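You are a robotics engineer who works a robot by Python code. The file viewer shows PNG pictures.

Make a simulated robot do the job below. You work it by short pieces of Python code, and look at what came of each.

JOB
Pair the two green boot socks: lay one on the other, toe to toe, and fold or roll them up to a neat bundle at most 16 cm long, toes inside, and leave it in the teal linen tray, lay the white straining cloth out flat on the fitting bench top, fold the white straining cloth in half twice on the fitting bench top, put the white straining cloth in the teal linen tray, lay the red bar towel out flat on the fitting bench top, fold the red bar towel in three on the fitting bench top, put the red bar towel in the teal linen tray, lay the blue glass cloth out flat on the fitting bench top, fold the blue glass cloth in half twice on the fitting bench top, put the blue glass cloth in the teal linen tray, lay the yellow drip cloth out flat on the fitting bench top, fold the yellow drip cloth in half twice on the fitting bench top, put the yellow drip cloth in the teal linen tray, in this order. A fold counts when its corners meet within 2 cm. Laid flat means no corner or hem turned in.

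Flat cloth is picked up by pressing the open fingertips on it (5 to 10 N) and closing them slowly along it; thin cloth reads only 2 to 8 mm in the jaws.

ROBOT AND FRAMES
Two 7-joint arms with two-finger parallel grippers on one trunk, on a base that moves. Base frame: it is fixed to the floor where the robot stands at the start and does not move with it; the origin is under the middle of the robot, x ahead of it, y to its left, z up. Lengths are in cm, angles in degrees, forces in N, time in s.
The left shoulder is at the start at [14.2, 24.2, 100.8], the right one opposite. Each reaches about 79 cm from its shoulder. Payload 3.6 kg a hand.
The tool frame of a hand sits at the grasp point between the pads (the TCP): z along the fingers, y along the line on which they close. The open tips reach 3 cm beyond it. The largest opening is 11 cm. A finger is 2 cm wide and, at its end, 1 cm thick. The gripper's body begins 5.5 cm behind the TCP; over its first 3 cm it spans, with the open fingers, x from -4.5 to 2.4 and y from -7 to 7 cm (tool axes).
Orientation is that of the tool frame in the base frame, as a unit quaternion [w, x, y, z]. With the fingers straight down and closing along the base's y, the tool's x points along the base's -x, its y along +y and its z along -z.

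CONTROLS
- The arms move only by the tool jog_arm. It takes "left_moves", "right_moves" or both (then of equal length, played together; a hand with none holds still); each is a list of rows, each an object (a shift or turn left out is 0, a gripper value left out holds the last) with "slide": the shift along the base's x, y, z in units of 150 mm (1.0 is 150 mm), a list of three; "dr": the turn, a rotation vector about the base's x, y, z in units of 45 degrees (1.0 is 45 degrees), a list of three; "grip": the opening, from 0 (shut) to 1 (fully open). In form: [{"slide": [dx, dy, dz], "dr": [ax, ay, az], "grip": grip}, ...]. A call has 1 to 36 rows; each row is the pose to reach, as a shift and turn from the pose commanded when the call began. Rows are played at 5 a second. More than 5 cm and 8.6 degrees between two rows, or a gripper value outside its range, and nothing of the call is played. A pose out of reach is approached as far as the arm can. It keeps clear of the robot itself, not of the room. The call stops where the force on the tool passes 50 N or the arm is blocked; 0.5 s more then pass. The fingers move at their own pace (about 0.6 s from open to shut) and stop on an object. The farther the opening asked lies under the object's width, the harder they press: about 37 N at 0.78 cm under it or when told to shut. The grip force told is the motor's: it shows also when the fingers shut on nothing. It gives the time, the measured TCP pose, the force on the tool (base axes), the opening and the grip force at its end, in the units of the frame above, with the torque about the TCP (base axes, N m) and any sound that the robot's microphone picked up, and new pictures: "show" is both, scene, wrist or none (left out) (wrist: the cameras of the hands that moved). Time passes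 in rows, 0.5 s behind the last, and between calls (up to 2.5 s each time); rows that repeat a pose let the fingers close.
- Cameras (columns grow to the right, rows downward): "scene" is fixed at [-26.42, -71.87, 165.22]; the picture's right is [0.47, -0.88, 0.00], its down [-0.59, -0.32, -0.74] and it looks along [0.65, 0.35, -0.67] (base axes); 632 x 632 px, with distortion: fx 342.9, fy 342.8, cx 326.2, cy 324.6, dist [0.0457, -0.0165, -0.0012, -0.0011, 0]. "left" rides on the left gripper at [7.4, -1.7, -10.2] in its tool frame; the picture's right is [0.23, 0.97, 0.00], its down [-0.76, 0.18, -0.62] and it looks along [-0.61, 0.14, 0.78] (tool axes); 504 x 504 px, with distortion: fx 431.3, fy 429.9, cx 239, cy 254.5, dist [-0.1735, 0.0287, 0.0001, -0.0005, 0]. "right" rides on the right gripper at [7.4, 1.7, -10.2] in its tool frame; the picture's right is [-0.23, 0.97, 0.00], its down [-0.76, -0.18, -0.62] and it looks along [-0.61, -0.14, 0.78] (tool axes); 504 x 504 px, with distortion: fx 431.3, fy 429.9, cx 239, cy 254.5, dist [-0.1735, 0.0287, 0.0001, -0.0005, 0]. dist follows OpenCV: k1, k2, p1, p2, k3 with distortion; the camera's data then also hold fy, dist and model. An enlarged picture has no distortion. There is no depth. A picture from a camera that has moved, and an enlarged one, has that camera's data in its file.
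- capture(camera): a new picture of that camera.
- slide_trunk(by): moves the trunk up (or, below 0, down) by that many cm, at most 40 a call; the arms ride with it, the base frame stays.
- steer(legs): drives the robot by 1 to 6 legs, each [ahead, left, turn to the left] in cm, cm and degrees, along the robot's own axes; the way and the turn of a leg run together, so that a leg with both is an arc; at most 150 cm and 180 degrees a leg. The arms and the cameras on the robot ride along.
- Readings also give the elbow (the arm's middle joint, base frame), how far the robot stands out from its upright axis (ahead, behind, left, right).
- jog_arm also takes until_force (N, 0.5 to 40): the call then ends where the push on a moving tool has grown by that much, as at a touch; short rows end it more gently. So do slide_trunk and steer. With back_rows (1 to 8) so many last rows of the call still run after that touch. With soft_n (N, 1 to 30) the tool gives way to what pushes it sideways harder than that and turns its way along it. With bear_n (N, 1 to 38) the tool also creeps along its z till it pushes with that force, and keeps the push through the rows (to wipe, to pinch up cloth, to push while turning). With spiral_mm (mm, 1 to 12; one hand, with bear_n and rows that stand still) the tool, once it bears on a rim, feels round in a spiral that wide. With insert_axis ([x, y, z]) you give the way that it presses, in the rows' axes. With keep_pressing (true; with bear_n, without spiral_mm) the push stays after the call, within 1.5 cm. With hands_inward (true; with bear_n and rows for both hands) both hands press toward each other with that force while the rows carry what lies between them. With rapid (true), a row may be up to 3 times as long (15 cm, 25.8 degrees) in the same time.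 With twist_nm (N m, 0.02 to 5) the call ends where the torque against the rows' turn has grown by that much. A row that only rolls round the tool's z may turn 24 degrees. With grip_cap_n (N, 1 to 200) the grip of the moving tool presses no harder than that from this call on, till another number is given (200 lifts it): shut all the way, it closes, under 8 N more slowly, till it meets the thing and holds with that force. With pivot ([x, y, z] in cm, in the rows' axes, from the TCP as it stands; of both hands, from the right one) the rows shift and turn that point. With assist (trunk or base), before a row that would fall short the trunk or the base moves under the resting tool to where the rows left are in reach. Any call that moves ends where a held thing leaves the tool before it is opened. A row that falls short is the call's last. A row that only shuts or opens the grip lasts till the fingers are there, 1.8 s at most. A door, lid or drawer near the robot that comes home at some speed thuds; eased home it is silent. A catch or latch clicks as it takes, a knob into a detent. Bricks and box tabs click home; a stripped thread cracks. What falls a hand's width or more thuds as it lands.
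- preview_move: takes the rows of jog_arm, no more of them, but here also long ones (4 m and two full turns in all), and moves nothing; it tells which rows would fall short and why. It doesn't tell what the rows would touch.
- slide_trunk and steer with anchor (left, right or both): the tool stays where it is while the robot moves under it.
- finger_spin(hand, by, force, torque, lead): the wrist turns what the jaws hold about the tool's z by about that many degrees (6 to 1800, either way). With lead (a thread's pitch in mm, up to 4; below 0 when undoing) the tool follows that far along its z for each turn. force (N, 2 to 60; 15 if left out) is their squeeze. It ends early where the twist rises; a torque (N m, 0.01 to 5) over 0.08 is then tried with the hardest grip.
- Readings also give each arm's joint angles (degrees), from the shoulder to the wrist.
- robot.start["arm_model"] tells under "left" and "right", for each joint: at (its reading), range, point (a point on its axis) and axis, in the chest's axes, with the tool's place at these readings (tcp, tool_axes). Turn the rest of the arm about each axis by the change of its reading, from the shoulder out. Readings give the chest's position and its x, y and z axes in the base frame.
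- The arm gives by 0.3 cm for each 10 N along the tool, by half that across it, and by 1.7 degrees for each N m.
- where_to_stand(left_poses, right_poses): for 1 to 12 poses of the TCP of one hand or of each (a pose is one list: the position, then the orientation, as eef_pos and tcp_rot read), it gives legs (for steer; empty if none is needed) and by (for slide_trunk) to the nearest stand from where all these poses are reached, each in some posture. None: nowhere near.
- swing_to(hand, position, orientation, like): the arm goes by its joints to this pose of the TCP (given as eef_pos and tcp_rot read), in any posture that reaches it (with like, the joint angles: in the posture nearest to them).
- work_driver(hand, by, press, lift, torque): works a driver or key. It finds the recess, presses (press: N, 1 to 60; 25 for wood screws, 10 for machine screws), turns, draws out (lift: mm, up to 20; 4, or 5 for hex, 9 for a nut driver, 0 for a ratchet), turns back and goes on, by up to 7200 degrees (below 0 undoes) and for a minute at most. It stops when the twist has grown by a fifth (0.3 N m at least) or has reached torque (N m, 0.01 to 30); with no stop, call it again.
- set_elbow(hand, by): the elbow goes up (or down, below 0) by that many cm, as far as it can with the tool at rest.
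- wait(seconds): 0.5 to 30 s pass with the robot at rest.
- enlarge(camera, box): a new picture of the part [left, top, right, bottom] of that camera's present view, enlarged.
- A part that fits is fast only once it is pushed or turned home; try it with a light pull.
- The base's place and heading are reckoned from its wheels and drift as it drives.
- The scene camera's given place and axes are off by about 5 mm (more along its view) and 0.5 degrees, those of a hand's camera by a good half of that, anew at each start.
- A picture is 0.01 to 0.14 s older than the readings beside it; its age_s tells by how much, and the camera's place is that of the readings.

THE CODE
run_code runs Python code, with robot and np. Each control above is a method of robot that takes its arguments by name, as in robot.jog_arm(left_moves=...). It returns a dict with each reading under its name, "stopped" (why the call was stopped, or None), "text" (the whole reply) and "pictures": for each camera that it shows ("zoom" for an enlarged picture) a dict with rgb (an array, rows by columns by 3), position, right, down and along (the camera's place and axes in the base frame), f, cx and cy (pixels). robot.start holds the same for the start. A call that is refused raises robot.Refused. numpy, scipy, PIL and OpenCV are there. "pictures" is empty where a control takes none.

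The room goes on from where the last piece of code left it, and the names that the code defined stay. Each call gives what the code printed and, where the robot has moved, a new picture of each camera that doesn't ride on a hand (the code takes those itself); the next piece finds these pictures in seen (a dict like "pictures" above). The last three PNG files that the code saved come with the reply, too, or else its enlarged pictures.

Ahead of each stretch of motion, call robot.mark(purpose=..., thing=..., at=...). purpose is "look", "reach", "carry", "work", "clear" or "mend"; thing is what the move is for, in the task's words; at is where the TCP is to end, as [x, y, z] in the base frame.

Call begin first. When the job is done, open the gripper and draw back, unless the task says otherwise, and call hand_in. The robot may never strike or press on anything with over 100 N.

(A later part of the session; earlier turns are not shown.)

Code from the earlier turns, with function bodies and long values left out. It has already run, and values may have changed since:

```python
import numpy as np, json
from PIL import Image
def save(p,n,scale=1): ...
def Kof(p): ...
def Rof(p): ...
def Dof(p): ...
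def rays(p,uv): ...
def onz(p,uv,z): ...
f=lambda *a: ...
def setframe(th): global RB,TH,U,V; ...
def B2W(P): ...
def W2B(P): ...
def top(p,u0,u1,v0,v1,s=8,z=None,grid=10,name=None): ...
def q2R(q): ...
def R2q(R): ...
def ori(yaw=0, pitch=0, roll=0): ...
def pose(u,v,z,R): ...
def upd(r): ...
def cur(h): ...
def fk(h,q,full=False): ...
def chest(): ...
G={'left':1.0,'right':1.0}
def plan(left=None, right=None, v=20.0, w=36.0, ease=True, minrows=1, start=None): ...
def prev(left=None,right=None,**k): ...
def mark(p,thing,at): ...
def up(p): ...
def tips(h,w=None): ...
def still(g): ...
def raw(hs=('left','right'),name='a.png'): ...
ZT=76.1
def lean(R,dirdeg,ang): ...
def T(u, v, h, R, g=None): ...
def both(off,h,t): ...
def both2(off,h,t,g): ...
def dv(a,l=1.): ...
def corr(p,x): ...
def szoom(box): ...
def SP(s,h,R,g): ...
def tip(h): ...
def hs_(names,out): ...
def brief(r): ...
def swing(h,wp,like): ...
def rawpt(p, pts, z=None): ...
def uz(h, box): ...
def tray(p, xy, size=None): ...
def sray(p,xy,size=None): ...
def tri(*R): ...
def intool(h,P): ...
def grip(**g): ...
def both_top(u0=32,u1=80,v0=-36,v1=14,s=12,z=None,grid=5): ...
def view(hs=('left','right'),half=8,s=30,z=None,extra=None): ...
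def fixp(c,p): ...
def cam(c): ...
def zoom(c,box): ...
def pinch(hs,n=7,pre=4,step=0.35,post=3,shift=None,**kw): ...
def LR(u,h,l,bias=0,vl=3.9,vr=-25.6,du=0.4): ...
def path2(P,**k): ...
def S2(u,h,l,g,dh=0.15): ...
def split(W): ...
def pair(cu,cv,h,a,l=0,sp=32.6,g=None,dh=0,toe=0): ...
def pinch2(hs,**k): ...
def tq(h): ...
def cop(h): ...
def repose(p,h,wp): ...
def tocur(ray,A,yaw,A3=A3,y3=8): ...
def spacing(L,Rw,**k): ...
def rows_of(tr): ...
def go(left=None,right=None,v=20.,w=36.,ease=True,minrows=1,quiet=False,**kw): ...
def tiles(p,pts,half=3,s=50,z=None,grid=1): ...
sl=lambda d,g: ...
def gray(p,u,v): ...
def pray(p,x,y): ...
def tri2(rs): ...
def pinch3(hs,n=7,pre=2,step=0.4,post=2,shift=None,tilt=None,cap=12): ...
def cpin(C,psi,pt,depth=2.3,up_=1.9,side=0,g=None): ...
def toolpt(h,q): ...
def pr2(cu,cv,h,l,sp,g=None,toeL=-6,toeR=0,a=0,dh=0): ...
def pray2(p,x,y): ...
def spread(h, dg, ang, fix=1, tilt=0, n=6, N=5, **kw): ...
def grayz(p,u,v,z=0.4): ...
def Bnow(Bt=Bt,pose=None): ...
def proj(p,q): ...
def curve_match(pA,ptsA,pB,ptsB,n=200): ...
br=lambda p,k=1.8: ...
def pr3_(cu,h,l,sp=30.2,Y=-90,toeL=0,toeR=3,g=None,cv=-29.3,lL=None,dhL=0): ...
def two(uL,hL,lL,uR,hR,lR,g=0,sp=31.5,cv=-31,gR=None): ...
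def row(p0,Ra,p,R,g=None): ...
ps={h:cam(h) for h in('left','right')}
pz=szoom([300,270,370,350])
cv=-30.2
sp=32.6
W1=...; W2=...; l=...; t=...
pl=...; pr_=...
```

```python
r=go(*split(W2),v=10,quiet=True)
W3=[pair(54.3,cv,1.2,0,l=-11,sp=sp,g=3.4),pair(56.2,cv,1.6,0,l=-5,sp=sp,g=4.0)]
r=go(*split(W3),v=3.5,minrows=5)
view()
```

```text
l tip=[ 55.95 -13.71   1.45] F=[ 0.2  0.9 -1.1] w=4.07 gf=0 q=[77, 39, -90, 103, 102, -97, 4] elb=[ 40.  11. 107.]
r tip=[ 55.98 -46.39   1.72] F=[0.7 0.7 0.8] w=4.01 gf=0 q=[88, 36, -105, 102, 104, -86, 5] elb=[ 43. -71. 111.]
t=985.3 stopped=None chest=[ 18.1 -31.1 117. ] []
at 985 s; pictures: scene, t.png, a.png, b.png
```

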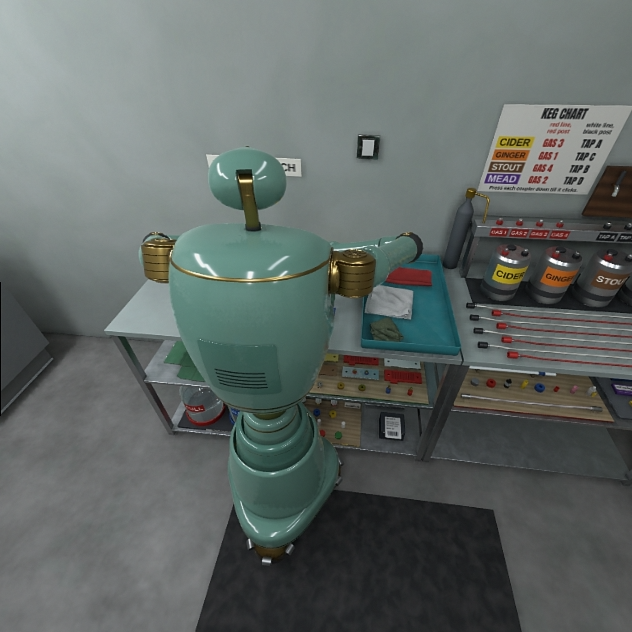

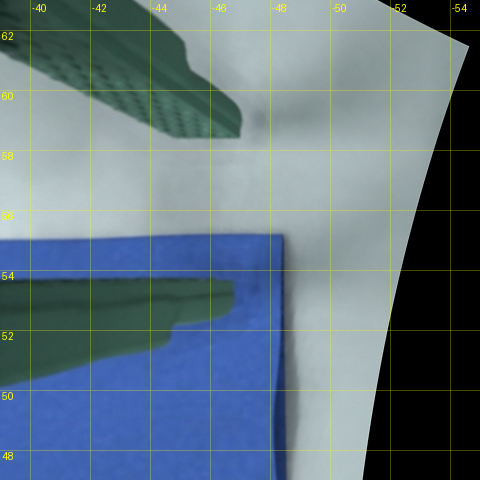

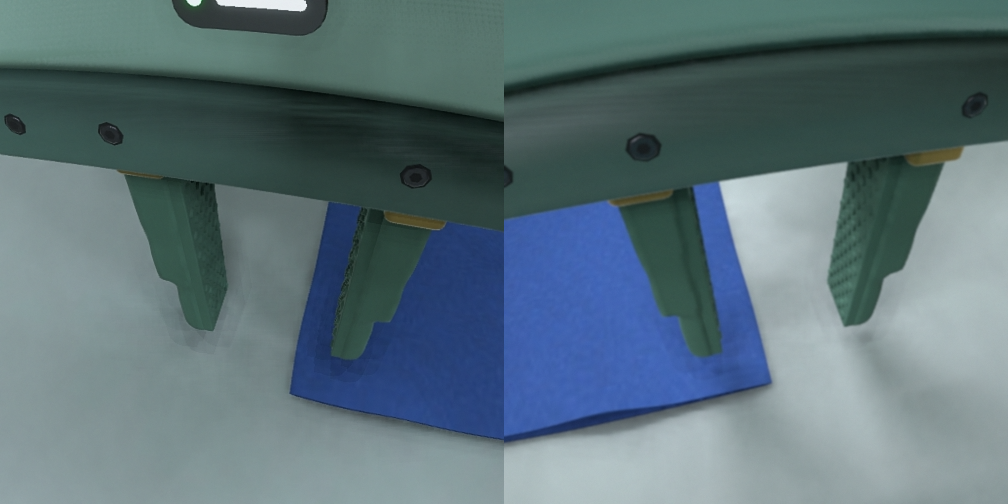

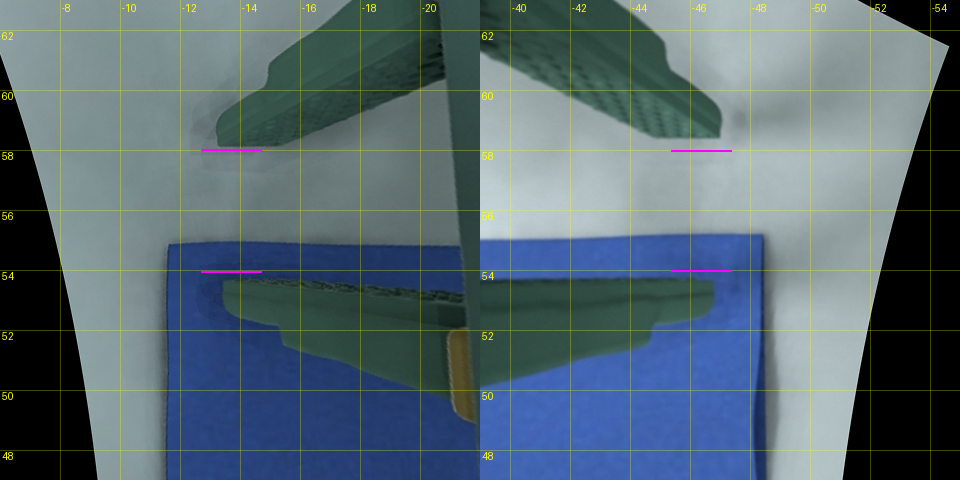

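```python
mark('reach','blue glass cloth',[47,-30,ZT+3])
W=[pair(55.5,cv,5,0,l=-3,sp=sp,g=4.4),pair(46.5,cv,14,0,l=-2,sp=33,g=5.5)]
r=go(*split(W),v=12)
ps=both_top(34,60,-52,-8,s=13,grid=2,z=ZT+0.3)
pl=uz('left',[330,330,504,504]);pr_=uz('right',[20,310,200,490]);Image.fromarray(np.hstack([br(pl,1.5),br(pr_,1.5)])).save('c.png')
```

```text
l tip=[ 46.71 -13.69  14.2 ] F=[-0.6  0.4 -0.9] w=5.43 gf=0 q=[94, 49, -92, 134, 118, -107, 30] elb=[ 39.  15. 115.]
r tip=[ 46.53 -46.62  13.89] F=[ 0.7 -0.5  0.2] w=5.50 gf=0 q=[106, 44, -105, 134, 114, -94, 28] elb=[ 41. -75. 118.]
t=987.7 stopped=None chest=[ 18.1 -31.1 117. ] []
at 988 s; pictures: scene, a.png, b.png, c.png
```

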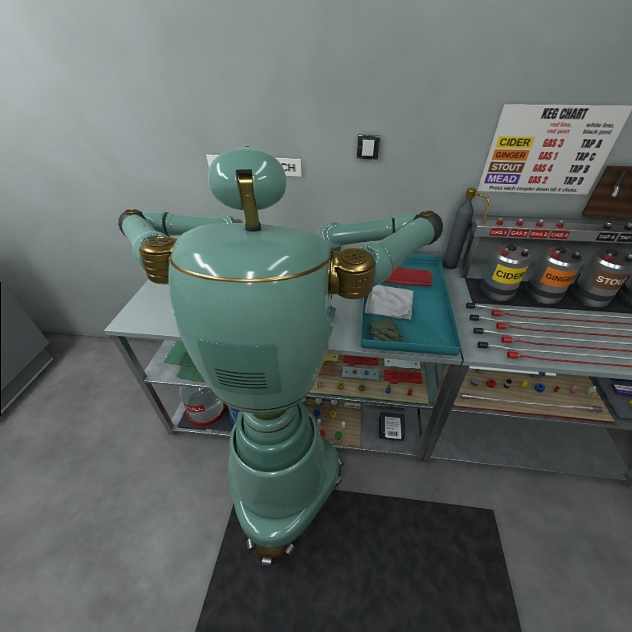

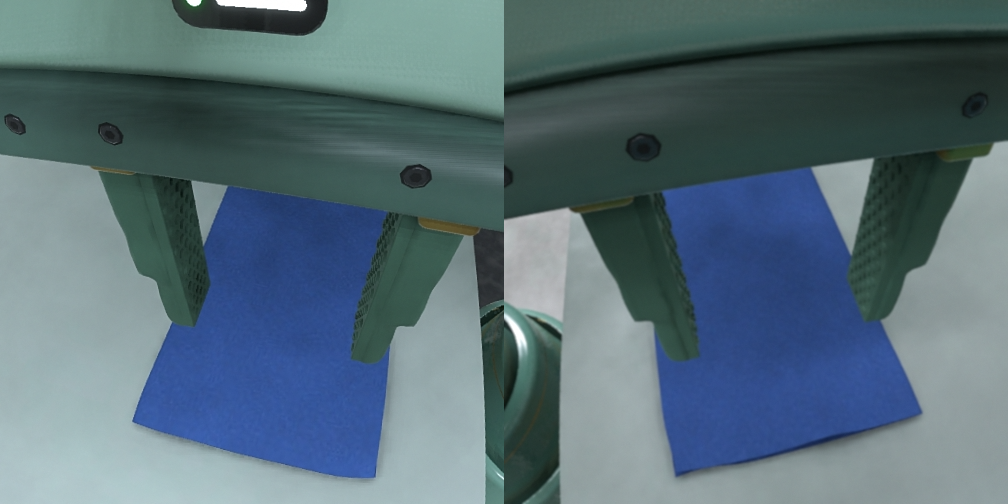

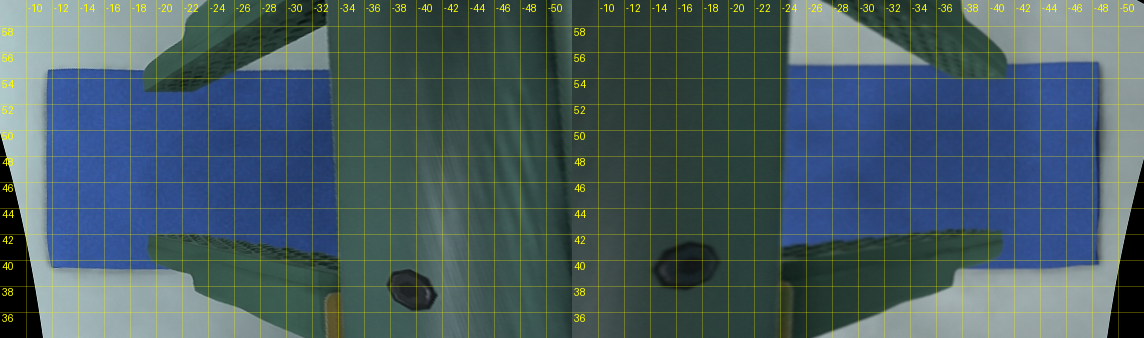

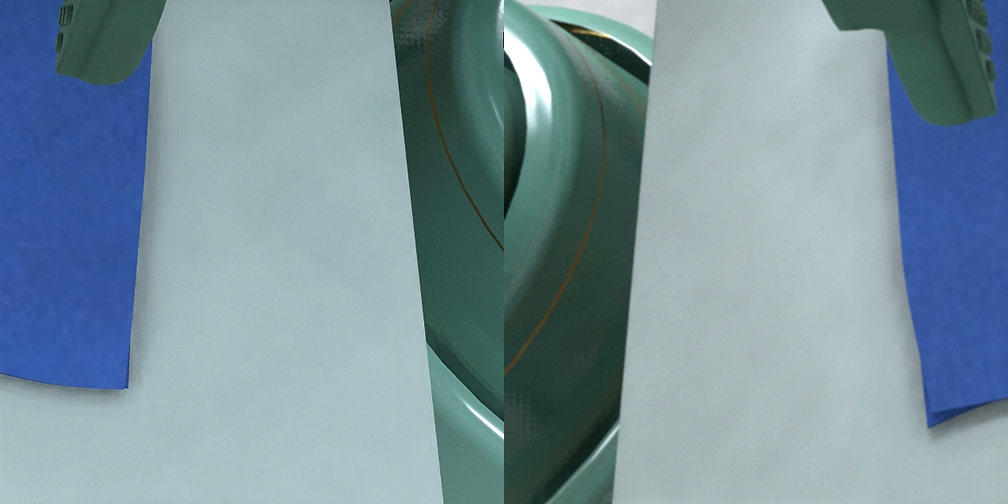

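```python
cu2,cv2,sp2=47.15,-30.03,12.1
for toe in (6,8,10,12):
    W=[pair(47,-30,13,35,sp=25,g=6,toe=3),pair(cu2,cv2,9,75,sp=15.5,g=6,toe=toe),pair(cu2,cv2,4,90,sp=sp2,g=6,toe=toe)]
    W2=[pair(cu2,cv2,0,90,sp=sp2,g=6,toe=toe),pair(cu2+1,cv2,20,90,sp=sp2,g=0,toe=toe),pair(49,cv2,20,45,sp=sp2,g=0,toe=toe),pair(47,cv2,20,0,sp=sp2,g=0,toe=toe)]
    print(toe);t=prev(*split(W+W2),v=14,w=40)
    if 'every' in t:break
if 'every' in t:
    r=go(*split(W),v=12,w=36)
    view(z=ZT+0.3)
```

```text
6
33 rows: left hand would fall short: row 8, 9, 10, 11, 12, 13, 14, 15, 16, 17, 18, 19, 20, 21, 22, 23, 24, 25 (row 8: the arm would meet the robot's body; short by 1.7 cm and 6.0 degrees; another posture of the arm reaches the last pose; with assist the robot looks for a place from which the rows are in reach)
8
33 rows: left hand would fall short: row 8, 9, 10, 11, 12, 13, 14, 15, 16, 17, 18, 19, 20, 21, 22, 23, 24, 25 (row 8: the arm would meet the robot's body; short by 1.7 cm and 6.0 degrees; another posture of the arm reaches the last pose; with assist the robot looks for a place from which the rows are in reach)
10
33 rows: left hand would fall short: row 8, 9, 10, 11, 12, 13, 14, 15, 16, 17, 18, 19, 20, 21, 22, 23, 24, 25 (row 8: the arm would meet the robot's body; short by 1.7 cm and 6.0 degrees; another posture of the arm reaches the last pose; with assist the robot looks for a place from which the rows are in reach)
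12
33 rows: left hand would fall short: row 8, 9, 10, 11, 12, 13, 14, 15, 16, 17, 18, 19, 20, 21, 22, 23, 24, 25 (row 8: the arm would meet the robot's body; short by 1.6 cm and 6.0 degrees; another posture of the arm reaches the last pose; with assist the robot looks for a place from which the rows are in reach)
at 988 s; pictures: scene
```

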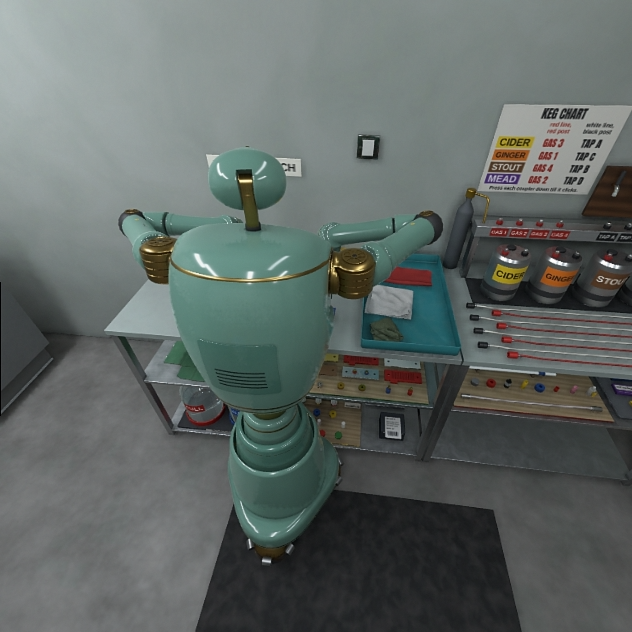

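```python
toe=7
def inl(cu,cv,h,a,sp,g,tL,tR,l=0):
    e=dv(90+a,sp/2)
    return T(cu+e[0],cv+e[1],h,lean(ori(-90+a,tL),a,l),g),T(cu-e[0],cv-e[1],h,lean(ori(90+a,tR),a,l),g)
for tL,tR in((7,7),(0,12),(-3,14)):
    W=[inl(49,-30,9,35,25,6,0,3),inl(49,cv2,5,75,15,6,tL,tR),inl(cu2,cv2,2.5,90,sp2,6,tL,tR),inl(cu2,cv2,0,90,sp2,6,tL,tR)]
    print(tL,tR);t=prev(*split(W),v=14,w=40)
print(robot.where_to_stand(left_poses=[list(B2W(inl(cu2,cv2,h_,90,sp2,6,7,7)[0][0]))+list(np.roll(inl(cu2,cv2,h_,90,sp2,6,7,7)[0][1].as_quat(),1)) for h_ in (0,10)],right_poses=[list(B2W(inl(cu2,cv2,h_,90,sp2,6,7,7)[1][0]))+list(np.roll(inl(cu2,cv2,h_,90,sp2,6,7,7)[1][1].as_quat(),1)) for h_ in (0,10)])['text'])
```

```text
7 7
14 rows: every row is in reach
0 12
14 rows: every row is in reach
-3 14
14 rows: every row is in reach
legs: [[0.0, 15.0, 0.0]]
by: -10.0
at 988 s; pictures: scene
```

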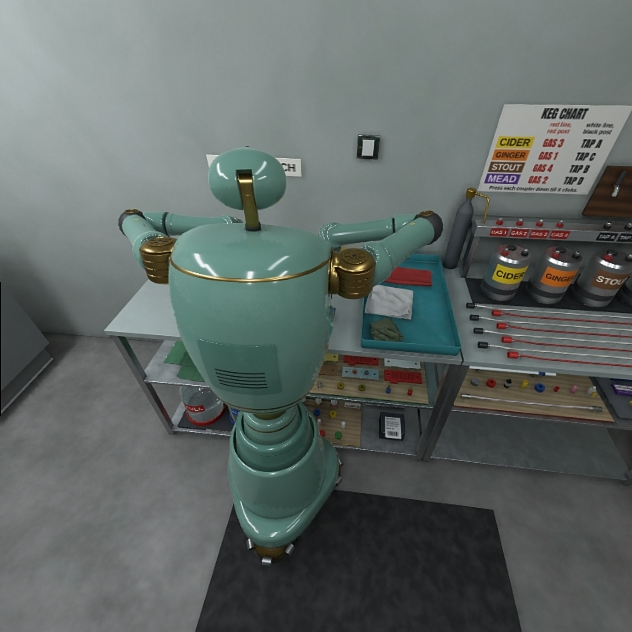

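```python
tL,tR=5,9
Wa=[inl(49,-30,9,35,25,6,0,3),inl(49,cv2,5,75,15,6,tL,tR),inl(cu2,cv2,2.5,90,sp2,6,tL,tR)]
Wb=[inl(cu2,cv2,0,90,sp2,6,tL,tR),inl(48.5,cv2,7,90,sp2,0,tL,tR),inl(53,cv2,18,88,sp2,0,tL,tR),inl(53,cv2,19,45,sp2,0,tL,tR),inl(50,cv2,19,0,sp2,0,7,7,l=-8)]
Wc=[inl(35,cv2,18.5,0,sp2,0,7,7,l=-24),inl(30,cv2,16.5,0,sp2,0,7,7,l=-27),inl(30,cv2,11.5,0,sp2,0,7,7,l=-27),inl(36,cv2,8,0,sp2,0,7,7,l=-25),inl(45,cv2,4,0,sp2,0,7,7,l=-20),inl(53.5,cv2,1,0,sp2,0,7,7,l=-18)]
t=prev(*split(Wa+Wb),v=14,w=40);t2=prev(*split(Wa+Wb+Wc),v=20,w=40)
if 'every' in t:
    r=go(*split(Wa),v=12,w=36)
    view(z=ZT+0.3)
```

```text
32 rows: every row is in reach
45 rows: left hand would fall short: row 19 (row 19: the arm would meet the robot's body; short by 6.1 cm and 2.0 degrees; another posture of the arm reaches the last pose; with assist the robot looks for a place from which the rows are in reach)
right hand would fall short: row 18, 19, 20 (row 18: the arm would meet the robot's body; short by 0.5 cm and 0.0 degrees; another posture of the arm reaches the last pose; with assist the robot looks for a place from which the rows are in reach)
l tip=[ 41.05 -30.03   2.22] F=[ 0.9 -0.1  0.2] w=5.95 gf=0 q=[82, 11, -109, 122, 89, -101, 147] elb=[ 46.  -3. 107.]
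r tip=[ 53.21 -30.23   2.67] F=[-0.1  0.6  0.1] w=6.01 gf=0 q=[80, 10, -94, 88, 110, -100, -70] elb=[ 46. -58. 106.]
t=991.6 stopped=None chest=[ 18.1 -31.1 117. ] []
Traceback (most recent call last):
  File "code274", line 8, in <module>
    view(z=ZT+0.3)
    ~~~~^^^^^^^^^^
  File "code59", line 9, in view
    top(ps[h],u0,u0+2*half,v0,v0+2*half,s=s,grid=2,name='/tmp/t.png',z=z);I=Image.open('/tmp/t.png').convert('RGB');d=ImageDraw.Draw(I)
    ~~~^^^^^^^^^^^^^^^^^^^^^^^^^^^^^^^^^^^^^^^^^^^^^^^^^^^^^^^^^^^^^^^^^^
  File "code4", line 22, in top
    im=cv2.remap(p['rgb'],mx.reshape(H,W).astype('f4'),my.reshape(H,W).astype('f4'),cv2.INTER_CUBIC)
       ^^^^^^^^^
AttributeError: 'float' object has no attribute 'remap'. Did you mean: 'real'?
at 992 s; pictures: scene
```

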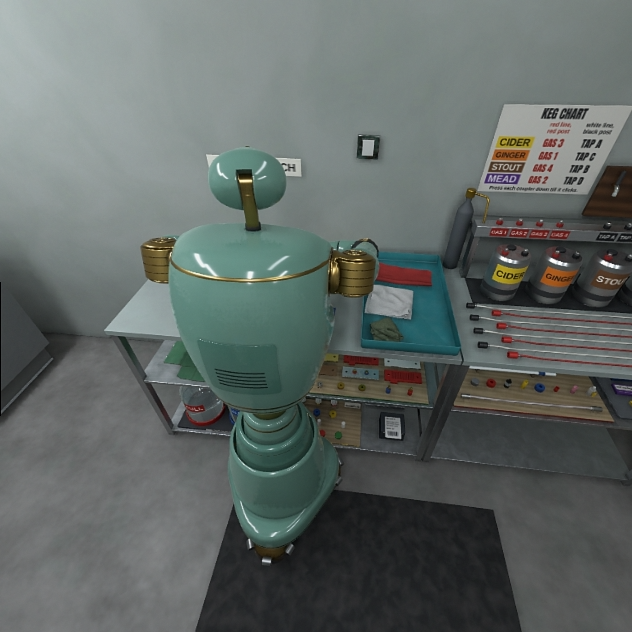

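```python
import cv2
vm=-30.03
view(z=ZT+0.3,half=9,s=27)
```

```text
at 992 s; pictures: t.png, a.png, b.png
```

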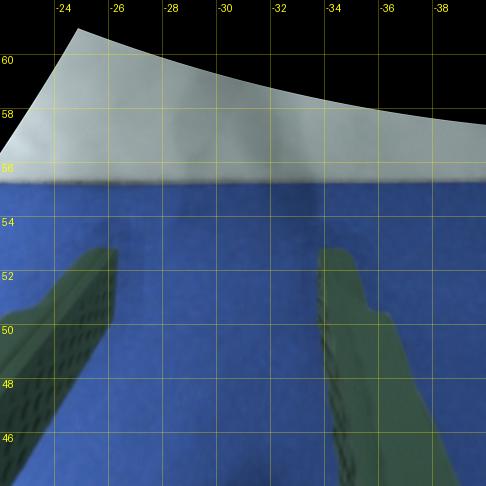

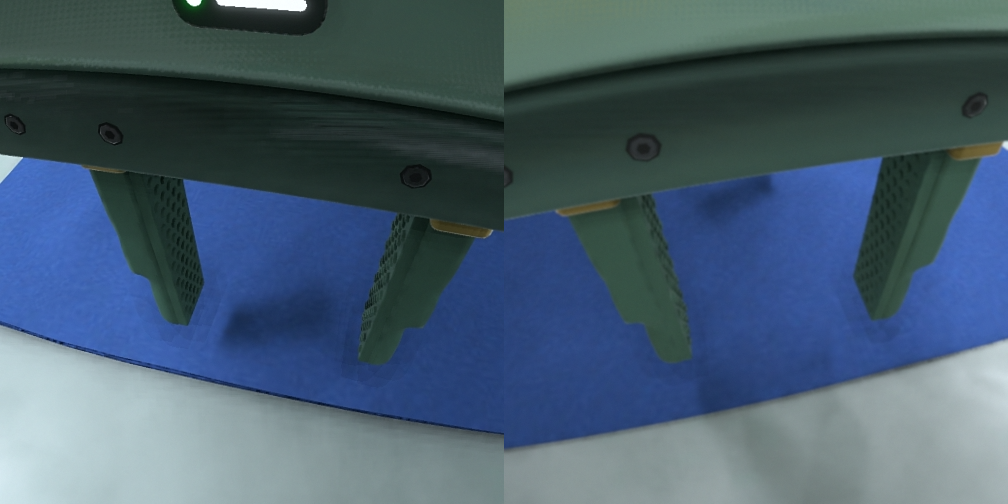

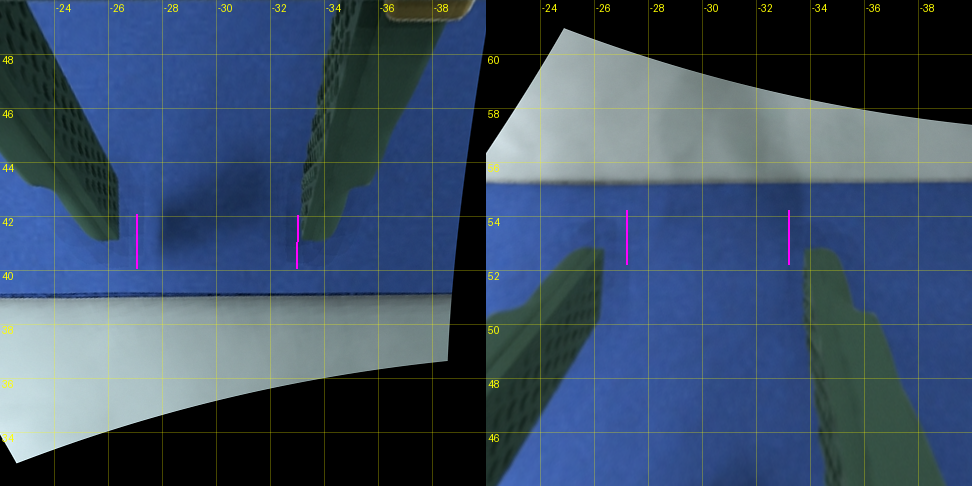

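```python
cu2,sp2=47.1,12.8
go(*split([inl(cu2,vm,1.2,90,sp2,6,tL,tR)]),v=6,quiet=True)
r=go(*split([inl(cu2,vm,-0.2,90,sp2,6,tL,tR)]),v=4,until_force=3.5,quiet=True)
r=upd(robot.jog_arm(left_moves=[still(G['left'])]*4,right_moves=[still(G['right'])]*4,bear_n=7));brief(r)
print(cop('left'),cop('right'))
for h in('left','right'):print(h,[(W2B(t)-[0,0,ZT]).round(2) for t in tips(h)])
```

```text
l tip=[ 40.77 -30.05   0.44] F=[-0.3 -0.1  0.1] w=5.95 gf=0 q=[79, 12, -110, 121, 85, -101, 147] elb=[ 45.  -3. 105.]
r tip=[ 53.73 -30.02   0.12] F=[ 0.2 -0.5  2.9] w=6.01 gf=0 q=[78, 9, -94, 84, 107, -99, -73] elb=[ 45. -57. 105.]
t=994.0 stopped=stopped in row 3 (right hand): the force on the tool changed by as much as was asked; the commanded pose now lies on the row's line, as far along as the tool got chest=[ 18.1 -31.1 117. ] ["stopped in row 3 (right hand): the force on the tool changed by as much as was asked; the commanded pose now lies on the row's line, as far along as the tool got"]
l tip=[ 40.53 -29.97   0.37] F=[ 0.1 -0.   7. ] w=5.95 gf=0 q=[79, 12, -110, 120, 85, -101, 146] elb=[ 45.  -3. 105.]
r tip=[ 53.72 -30.03   0.1 ] F=[-1.6  0.   8. ] w=6.01 gf=0 q=[78, 9, -94, 84, 106, -99, -73] elb=[ 46. -57. 105.]
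t=994.9 stopped=None chest=[ 18.1 -31.1 117.2] ['left_mean force: [0.81, 0.1, 5.01]', 'right_mean force: [-0.33, -0.13, 5.53]']
(0.78, 7.0) (-0.85, 7.7)
left [array([ 41.51, -32.95,   0.46]), array([ 39.52, -32.94,   0.29]), array([ 41.55, -27.  ,   0.46]), array([ 39.55, -26.99,   0.28])]
right [array([ 52.73, -27.02,   0.25]), array([ 54.71, -27.02,  -0.06]), array([ 52.73, -33.03,   0.26]), array([ 54.7 , -33.03,  -0.04])]
at 995 s; pictures: scene
```

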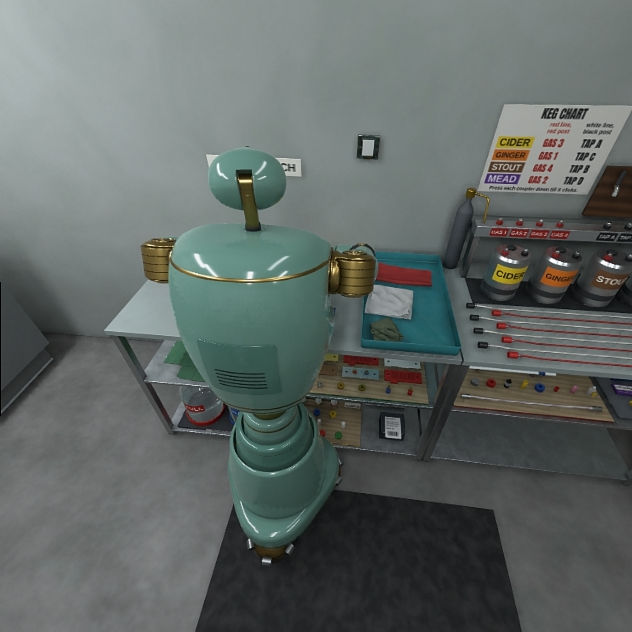

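```python
def closing(gl,gr,n=7.5,cap=12):
    mv={}
    for h,gs in(('left',gl),('right',gr)):
        s=cur(h)[1].apply([0.1,0,0])*[1,1,0]/15
        mv[h+'_moves']=[{'slide':[float(x) for x in s*(i+1)/len(gs)],'dr':[0,0,0],'grip':float(g/11)} for i,g in enumerate(gs)]
    r=upd(robot.jog_arm(**mv,bear_n=n,grip_cap_n=cap));G['left']=gl[-1]/11;G['right']=gr[-1]/11;brief(r);return r
r=closing([6,6,6,6,6,5.5,5,4.5,4],[5.5,5,4.5,4,3.5,3,2.5,2,1.5])
pl=uz('left',[150,240,400,440]);pr_=uz('right',[150,230,400,430]);Image.fromarray(np.hstack([br(pl,1.5),br(pr_,1.5)])).save('a.png')
```

```text
l tip=[ 40.5  -29.97   0.37] F=[0.8 0.  9. ] w=3.97 gf=0 q=[79, 11, -110, 120, 85, -101, 147] elb=[ 45.  -3. 105.]
r tip=[ 53.83 -30.     0.19] F=[-1.1 -0.3  7.1] w=1.44 gf=0 q=[78, 9, -94, 84, 107, -99, -73] elb=[ 46. -57. 105.]
t=1004.7 stopped=None chest=[ 18.1 -31.1 117.2] []
at 1005 s; pictures: scene, a.png
```

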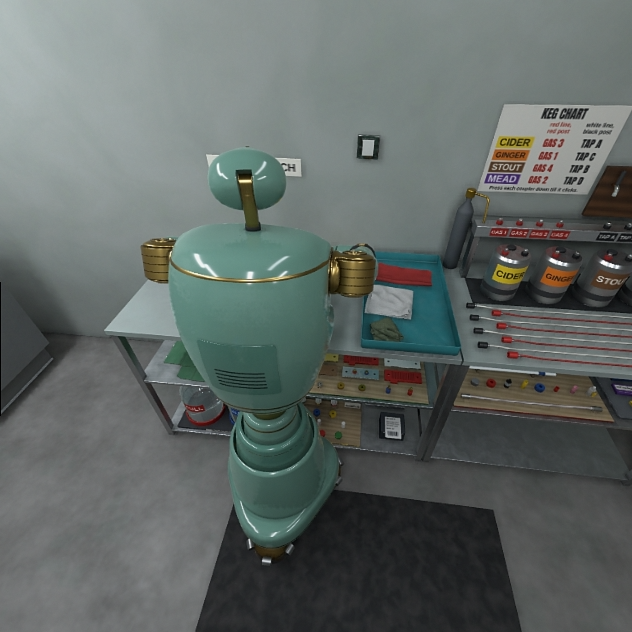

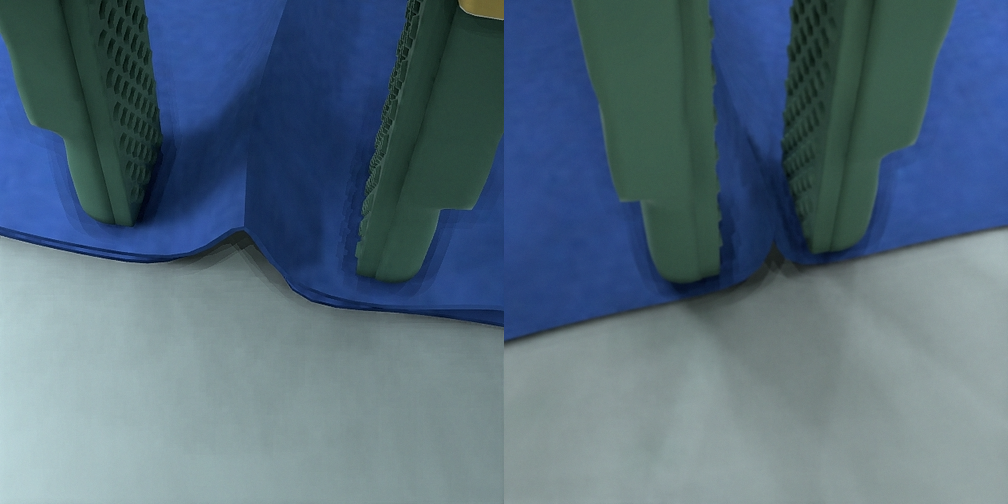

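```python
r=closing([3.4,2.8,2.2,1.6,1.0,0.5,0,0],[1.2,0.9,0.6,0.3,0,0,0,0])
pl=uz('left',[190,260,350,420]);pr_=uz('right',[200,250,360,410]);Image.fromarray(np.hstack([br(pl,1.5),br(pr_,1.5)])).save('a.png')
ps={h:cam(h) for h in('left','right')}
top(ps['left'],34,60,-48,-10,s=13,grid=2,name='/tmp/t1.png',z=ZT+.3);top(ps['right'],34,60,-48,-10,s=13,grid=2,name='/tmp/t2.png',z=ZT+.3);hs_(['/tmp/t1.png','/tmp/t2.png'],'b.png')
```

```text
l tip=[ 40.49 -29.88   0.19] F=[1.5 0.  6.7] w=0.47 gf=12 q=[79, 11, -110, 121, 85, -101, 147] elb=[ 45.  -3. 105.]
r tip=[ 53.87 -30.01   0.18] F=[-1.9  1.   8. ] w=0.59 gf=14 q=[78, 9, -94, 83, 107, -99, -73] elb=[ 45. -57. 105.]
t=1013.1 stopped=None chest=[ 18.1 -31.1 117.2] []
at 1013 s; pictures: scene, t1.png, t2.png, b.png
```

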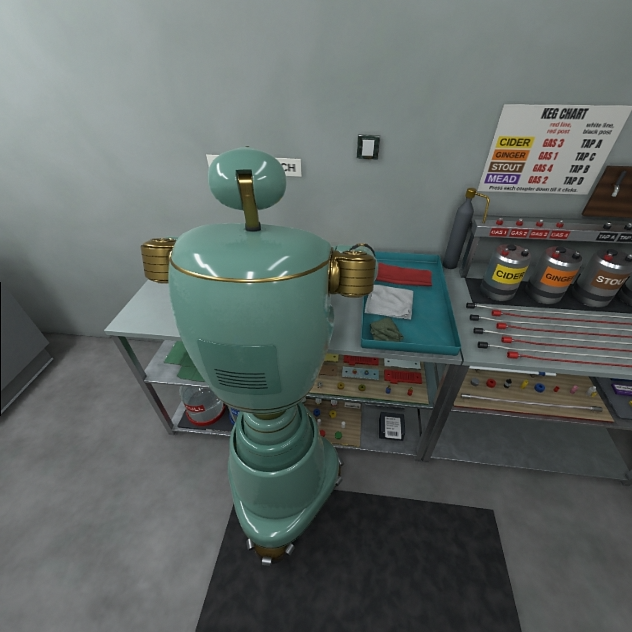

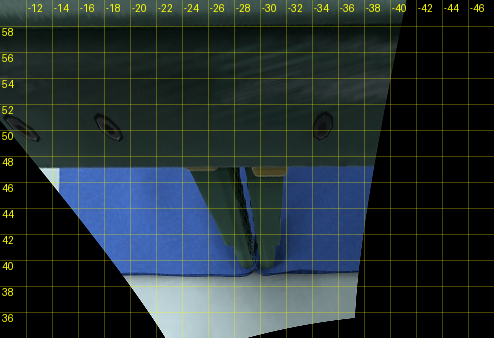

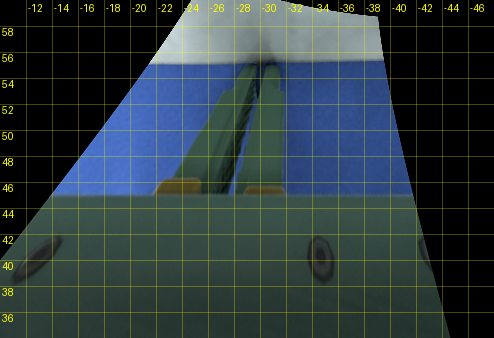

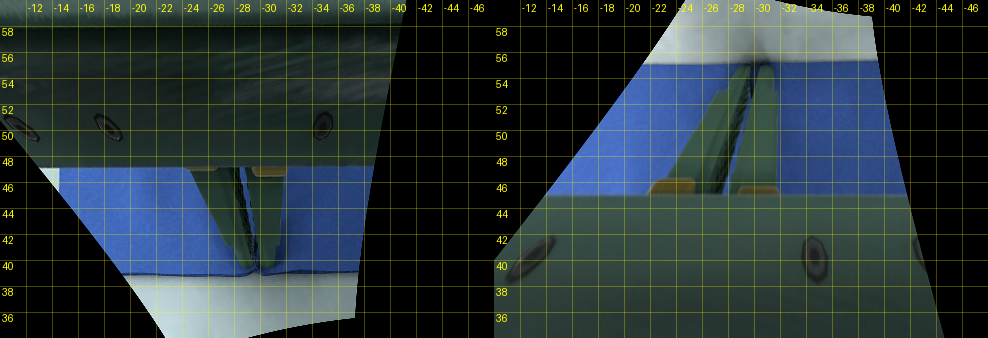

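```python
mark('work','blue glass cloth',[54,-30,ZT+4])
sp2=13.2
Wb=[inl(48.7,vm,7,90,sp2,0,tL,tR),inl(53,vm,17.5,88,sp2,0,tL,tR),inl(53,vm,19,45,sp2,0,tL,tR),inl(49,vm,19,0,sp2,0,tL,tR,l=-10)]
t=prev(*split(Wb),v=11,w=32)
if 'every' in t:
    r=go(*split(Wb),v=11,w=32)
    pl=uz('left',[150,280,374,504]);pr_=uz('right',[170,280,394,504]);Image.fromarray(np.hstack([br(pl,1.5),br(pr_,1.5)])).save('a.png')
    for uu,l in((30.3,-27),(30.3,-33),(31,-38)):
        Wc=[inl(36,vm,18,0,sp2,0,tL,tR,l=l+3),inl(uu,vm,15.5,0,sp2,0,tL,tR,l=l),inl(uu,vm,11.5,0,sp2,0,tL,tR,l=l),inl(36,vm,8,0,sp2,0,tL,tR,l=l+2),inl(45,vm,4,0,sp2,0,tL,tR,l=-22),inl(53.5,vm,1,0,sp2,0,tL,tR,l=-18)]
        print(uu,l);prev(*split(Wc),v=11)
```

```text
24 rows: every row is in reach
l tip=[ 42.59 -30.28   8.25] F=[ 3.9 -1.1  0.3] w=0.47 gf=12 q=[92, 11, -104, 125, 101, -102, 149] elb=[ 47.  -4. 112.]
r tip=[ 56.06 -30.24   9.06] F=[-4.   0.2 -0.6] w=0.51 gf=13 q=[88, 10, -91, 87, 120, -107, -69] elb=[ 47. -58. 110.]
t=1014.6 stopped=None chest=[ 18.2 -31.  117. ] ["left hand out of reach, approached as far as the arm can: row 5 (row 5: the arm would meet the robot's body; short by 1.0 cm and 0.0 degrees)"]
30.3 -27
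30 rows: left hand would fall short: row 1, 2, 3, 4, 5, 6, 7, 8, 9, 10, 11, 15, 16, 17, 18, 19 (row 1: the arm would meet the robot's body; short by 1.0 cm and 3.0 degrees; the last pose is in reach with the trunk moved by -5.0 cm; with assist the robot looks for a place from which the rows are in reach)
right hand would fall short: row 10, 15, 16, 17, 18, 19 (row 10: the arm would meet the other arm; short by 1.7 cm and 7.0 degrees; another posture of the arm reaches the last pose; with assist the robot looks for a place from which the rows are in reach)
30.3 -33
30 rows: left hand would fall short: row 1, 2, 3, 4, 5, 6, 7, 8, 9, 10, 11, 16, 17, 18 (row 1: the arm would meet the robot's body; short by 1.0 cm and 3.0 degrees; the last pose is in reach with the trunk moved by -5.0 cm; with assist the robot looks for a place from which the rows are in reach)
right hand would fall short: row 10, 16, 17, 18, 19 (row 10: the arm would meet the other arm; short by 0.3 cm and 1.0 degrees; another posture of the arm reaches the last pose; with assist the robot looks for a place from which the rows are in reach)
31 -38
30 rows: left hand would fall short: row 1, 2, 3, 4, 5, 6, 7, 8, 9, 10, 11, 12 (row 1: the arm would meet the robot's body; short by 1.0 cm and 3.0 degrees; the last pose is in reach with the trunk moved by -5.0 cm; with assist the robot looks for a place from which the rows are in reach)
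right hand would fall short: row 11 (row 11: the arm would meet the other arm; short by 0.5 cm and 2.0 degrees; another posture of the arm reaches the last pose; with assist the robot looks for a place from which the rows are in reach)
at 1015 s; pictures: scene, a.png
```

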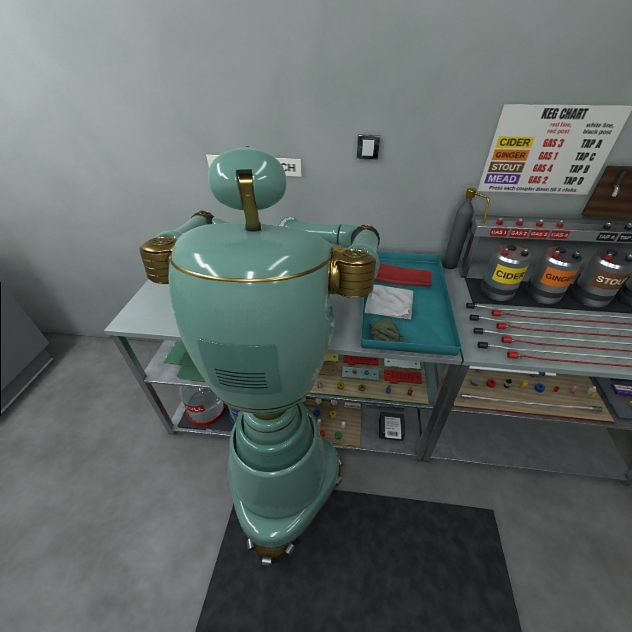

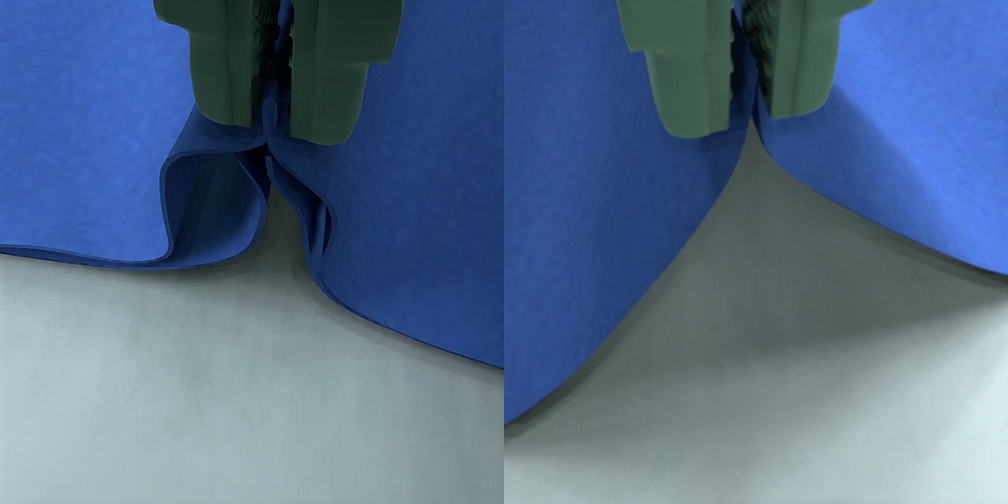

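```python
sp2=12.9
Wb=[inl(52.8,vm,10,90,sp2,0,tL,tR),inl(56.5,vm,17.5,86,sp2,0,tL,tR),inl(56,vm,19,45,sp2,0,tL,tR),inl(50,vm,19,0,sp2,0,tL,tR,l=-10)]
t=prev(*split(Wb),v=11,w=32)
if 'every' in t:
    r=go(*split(Wb),v=11,w=32)
    pl=uz('left',[150,280,374,504]);pr_=uz('right',[170,280,394,504]);Image.fromarray(np.hstack([br(pl,1.5),br(pr_,1.5)])).save('a.png')
    for uu,l in((30.3,-33),(30.5,-38)):
        Wc=[inl(36,vm,18,0,sp2,0,tL,tR,l=l+3),inl(uu,vm,15.5,0,sp2,0,tL,tR,l=l),inl(uu,vm,11.5,0,sp2,0,tL,tR,l=l),inl(36,vm,8,0,sp2,0,tL,tR,l=l+2),inl(45,vm,4,0,sp2,0,tL,tR,l=-22),inl(53.5,vm,1,0,sp2,0,tL,tR,l=-18)]
        print(uu,l);prev(*split(Wc),v=11)
```

```text
21 rows: every row is in reach
l tip=[ 49.9  -23.34  18.87] F=[ 0.6  0.1 -0.1] w=0.45 gf=11 q=[89, 30, -76, 116, 135, -120, 37] elb=[ 44.   6. 112.]
r tip=[ 49.98 -36.2   19.08] F=[-0.9 -0.3 -0.8] w=0.51 gf=12 q=[112, 29, -102, 115, 132, -86, 18] elb=[ 45. -68. 122.]
t=1019.2 stopped=None chest=[ 18.3 -31.  117. ] []
30.3 -33
23 rows: left hand would fall short: row 9, 10, 11 (row 9: the arm would meet the robot's body; short by 1.6 cm and 1.0 degrees; another posture of the arm reaches the last pose; with assist the robot looks for a place from which the rows are in reach)
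right hand would fall short: row 9, 10, 11, 12 (row 9: the arm would meet the robot's body; short by 2.0 cm and 1.0 degrees; another posture of the arm reaches the last pose; with assist the robot looks for a place from which the rows are in reach)
30.5 -38
23 rows: right hand would fall short: row 9, 10 (row 9: the arm would meet the robot's body; short by 0.5 cm and 0.0 degrees; another posture of the arm reaches the last pose; with assist the robot looks for a place from which the rows are in reach)
at 1020 s; pictures: scene, a.png
```

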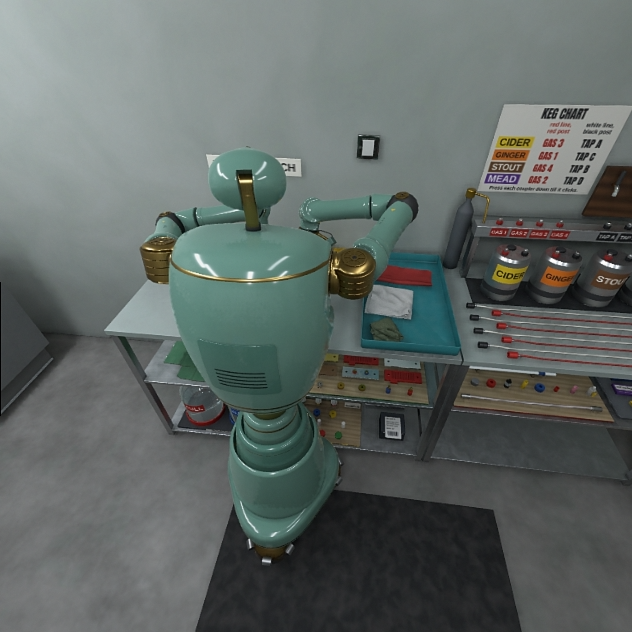

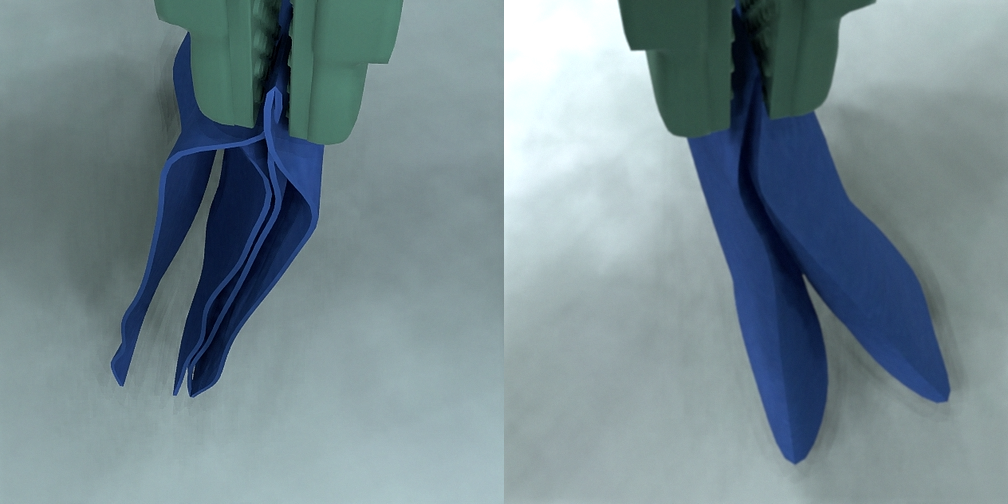

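```python
for xy in [(795,462),(945,400)]:
    o,d=tray(pr_,(xy[0]-504,xy[1]));print(xy,[(o+d*(ZT+hh-o[2])/d[2])[:2].round(1).tolist() for hh in (2,3.5,5)])
for xy in [(122,385),(176,395),(192,396)]:
    o,d=tray(pl,xy);print(xy,[(o+d*(ZT+hh-o[2])/d[2])[:2].round(1).tolist() for hh in (2,3.5,5)])
for u0,l in((36,-25),(37,-22),(38,-20)):
    Wc=[inl(41,vm,18.5,0,sp2,0,tL,tR,l=l+5),inl(u0,vm,16.8,0,sp2,0,tL,tR,l=l),inl(u0+3,vm,14.6,0,sp2,0,tL,tR,l=l),inl(u0+8,vm,12.3,0,sp2,0,tL,tR,l=l),inl(u0+14,vm,7.5,0,sp2,0,tL,tR,l=-22),inl(u0+21,vm,1.2,0,sp2,0,tL,tR,l=-18)]
    print(u0,l);prev(*split(Wc),v=11)
```

```text
(795, 462) [[47.9, -37.6], [48.0, -38.0], [48.1, -38.5]]
(945, 400) [[52.7, -37.3], [52.6, -37.7], [52.4, -38.2]]
(122, 385) [[51.1, -22.3], [51.0, -21.9], [51.0, -21.6]]
(176, 395) [[49.4, -22.5], [49.5, -22.1], [49.5, -21.7]]
(192, 396) [[48.9, -22.6], [49.0, -22.2], [49.1, -21.8]]
36 -25
20 rows: every row is in reach
37 -22
19 rows: every row is in reach
38 -20
19 rows: every row is in reach
at 1021 s; pictures: scene
```

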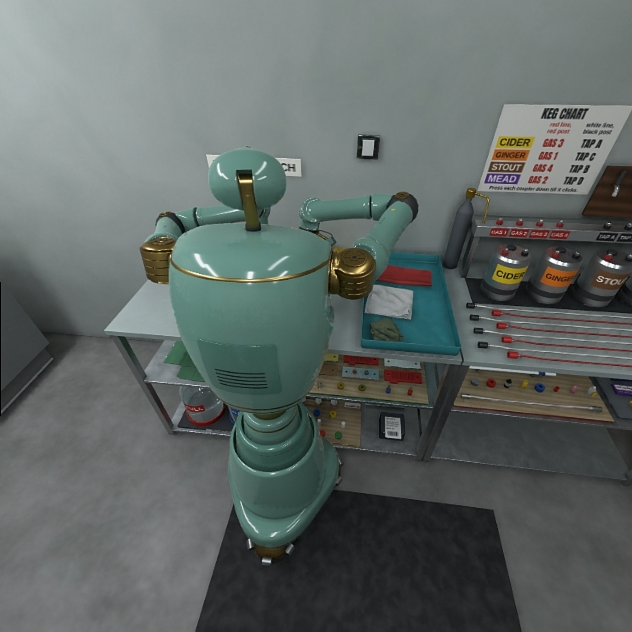

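```python
u0,l=36,-25
Wc=[inl(41,vm,18.5,0,sp2,0,tL,tR,l=l+5),inl(u0,vm,16.6,0,sp2,0,tL,tR,l=l),inl(u0+3,vm,14.9,0,sp2,0,tL,tR,l=l),inl(u0+9,vm,12.3,0,sp2,0,tL,tR,l=l)]
r=go(*split(Wc),v=9)
ps={h:cam(h) for h in('left','right')};Image.fromarray(np.hstack([br(ps[h],1.3) for h in ps])).save('a.png')
```

```text
l tip=[ 45.1  -23.71  12.37] F=[-1.1 -1.1  0.5] w=0.45 gf=10 q=[78, 29, -79, 112, 137, -118, 33] elb=[ 43.   6. 107.]
r tip=[ 44.86 -36.54  12.21] F=[-0.4  0.1  0. ] w=0.50 gf=12 q=[100, 28, -105, 113, 134, -84, 14] elb=[ 46. -67. 116.]
t=1024.4 stopped=None chest=[ 18.3 -31.  117. ] []
at 1024 s; pictures: scene, a.png
```

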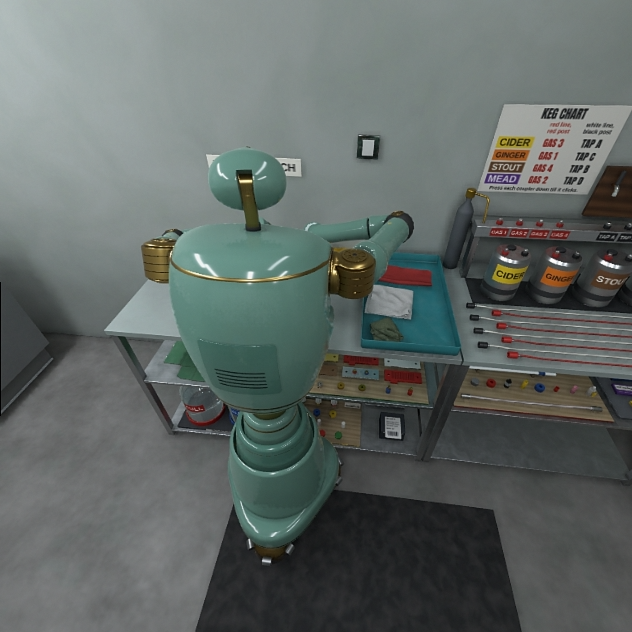

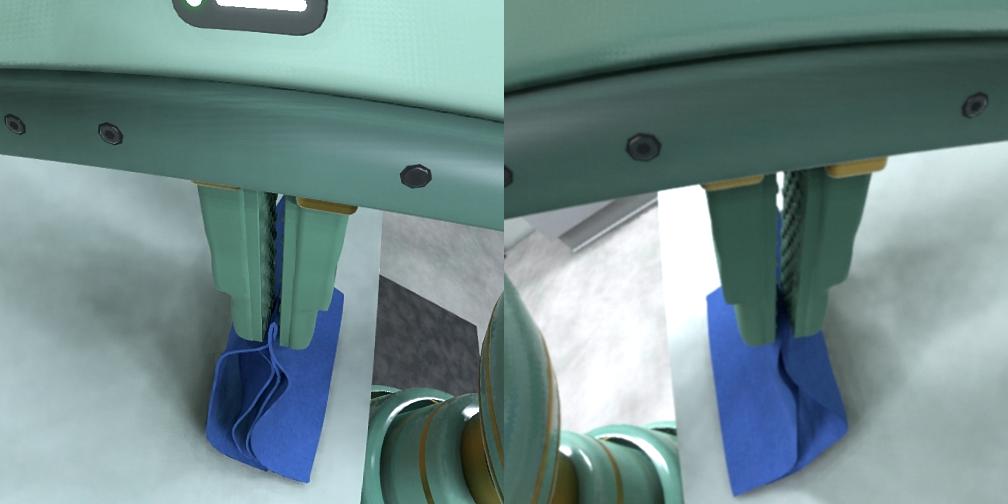

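```python
Wd=[inl(50,vm,7.5,0,sp2,0,tL,tR,l=-22),inl(56.5,vm,1.2,0,sp2,0,tL,tR,l=-18)]
go(*split(Wd),v=8,quiet=True)
We=[inl(57.8,vm,1.45,0,sp2,3.4,tL,tR,l=-11),inl(59.4,vm,1.9,0,sp2,4.0,tL,tR,l=-5)]
r=go(*split(We),v=3.5,minrows=5)
view(z=ZT+0.5)
```

```text
l tip=[ 59.62 -23.62   1.77] F=[ 0.2 -0.3 -0.6] w=4.05 gf=0 q=[66, 21, -71, 88, 100, -111, 6] elb=[ 42.   2. 101.]
r tip=[ 59.12 -36.34   1.88] F=[0.4 0.3 0.6] w=4.01 gf=0 q=[90, 22, -106, 89, 109, -74, -2] elb=[ 46. -64. 111.]
t=1029.6 stopped=None chest=[ 18.2 -31.1 117.1] []
at 1030 s; pictures: scene, t.png, a.png, b.png
```

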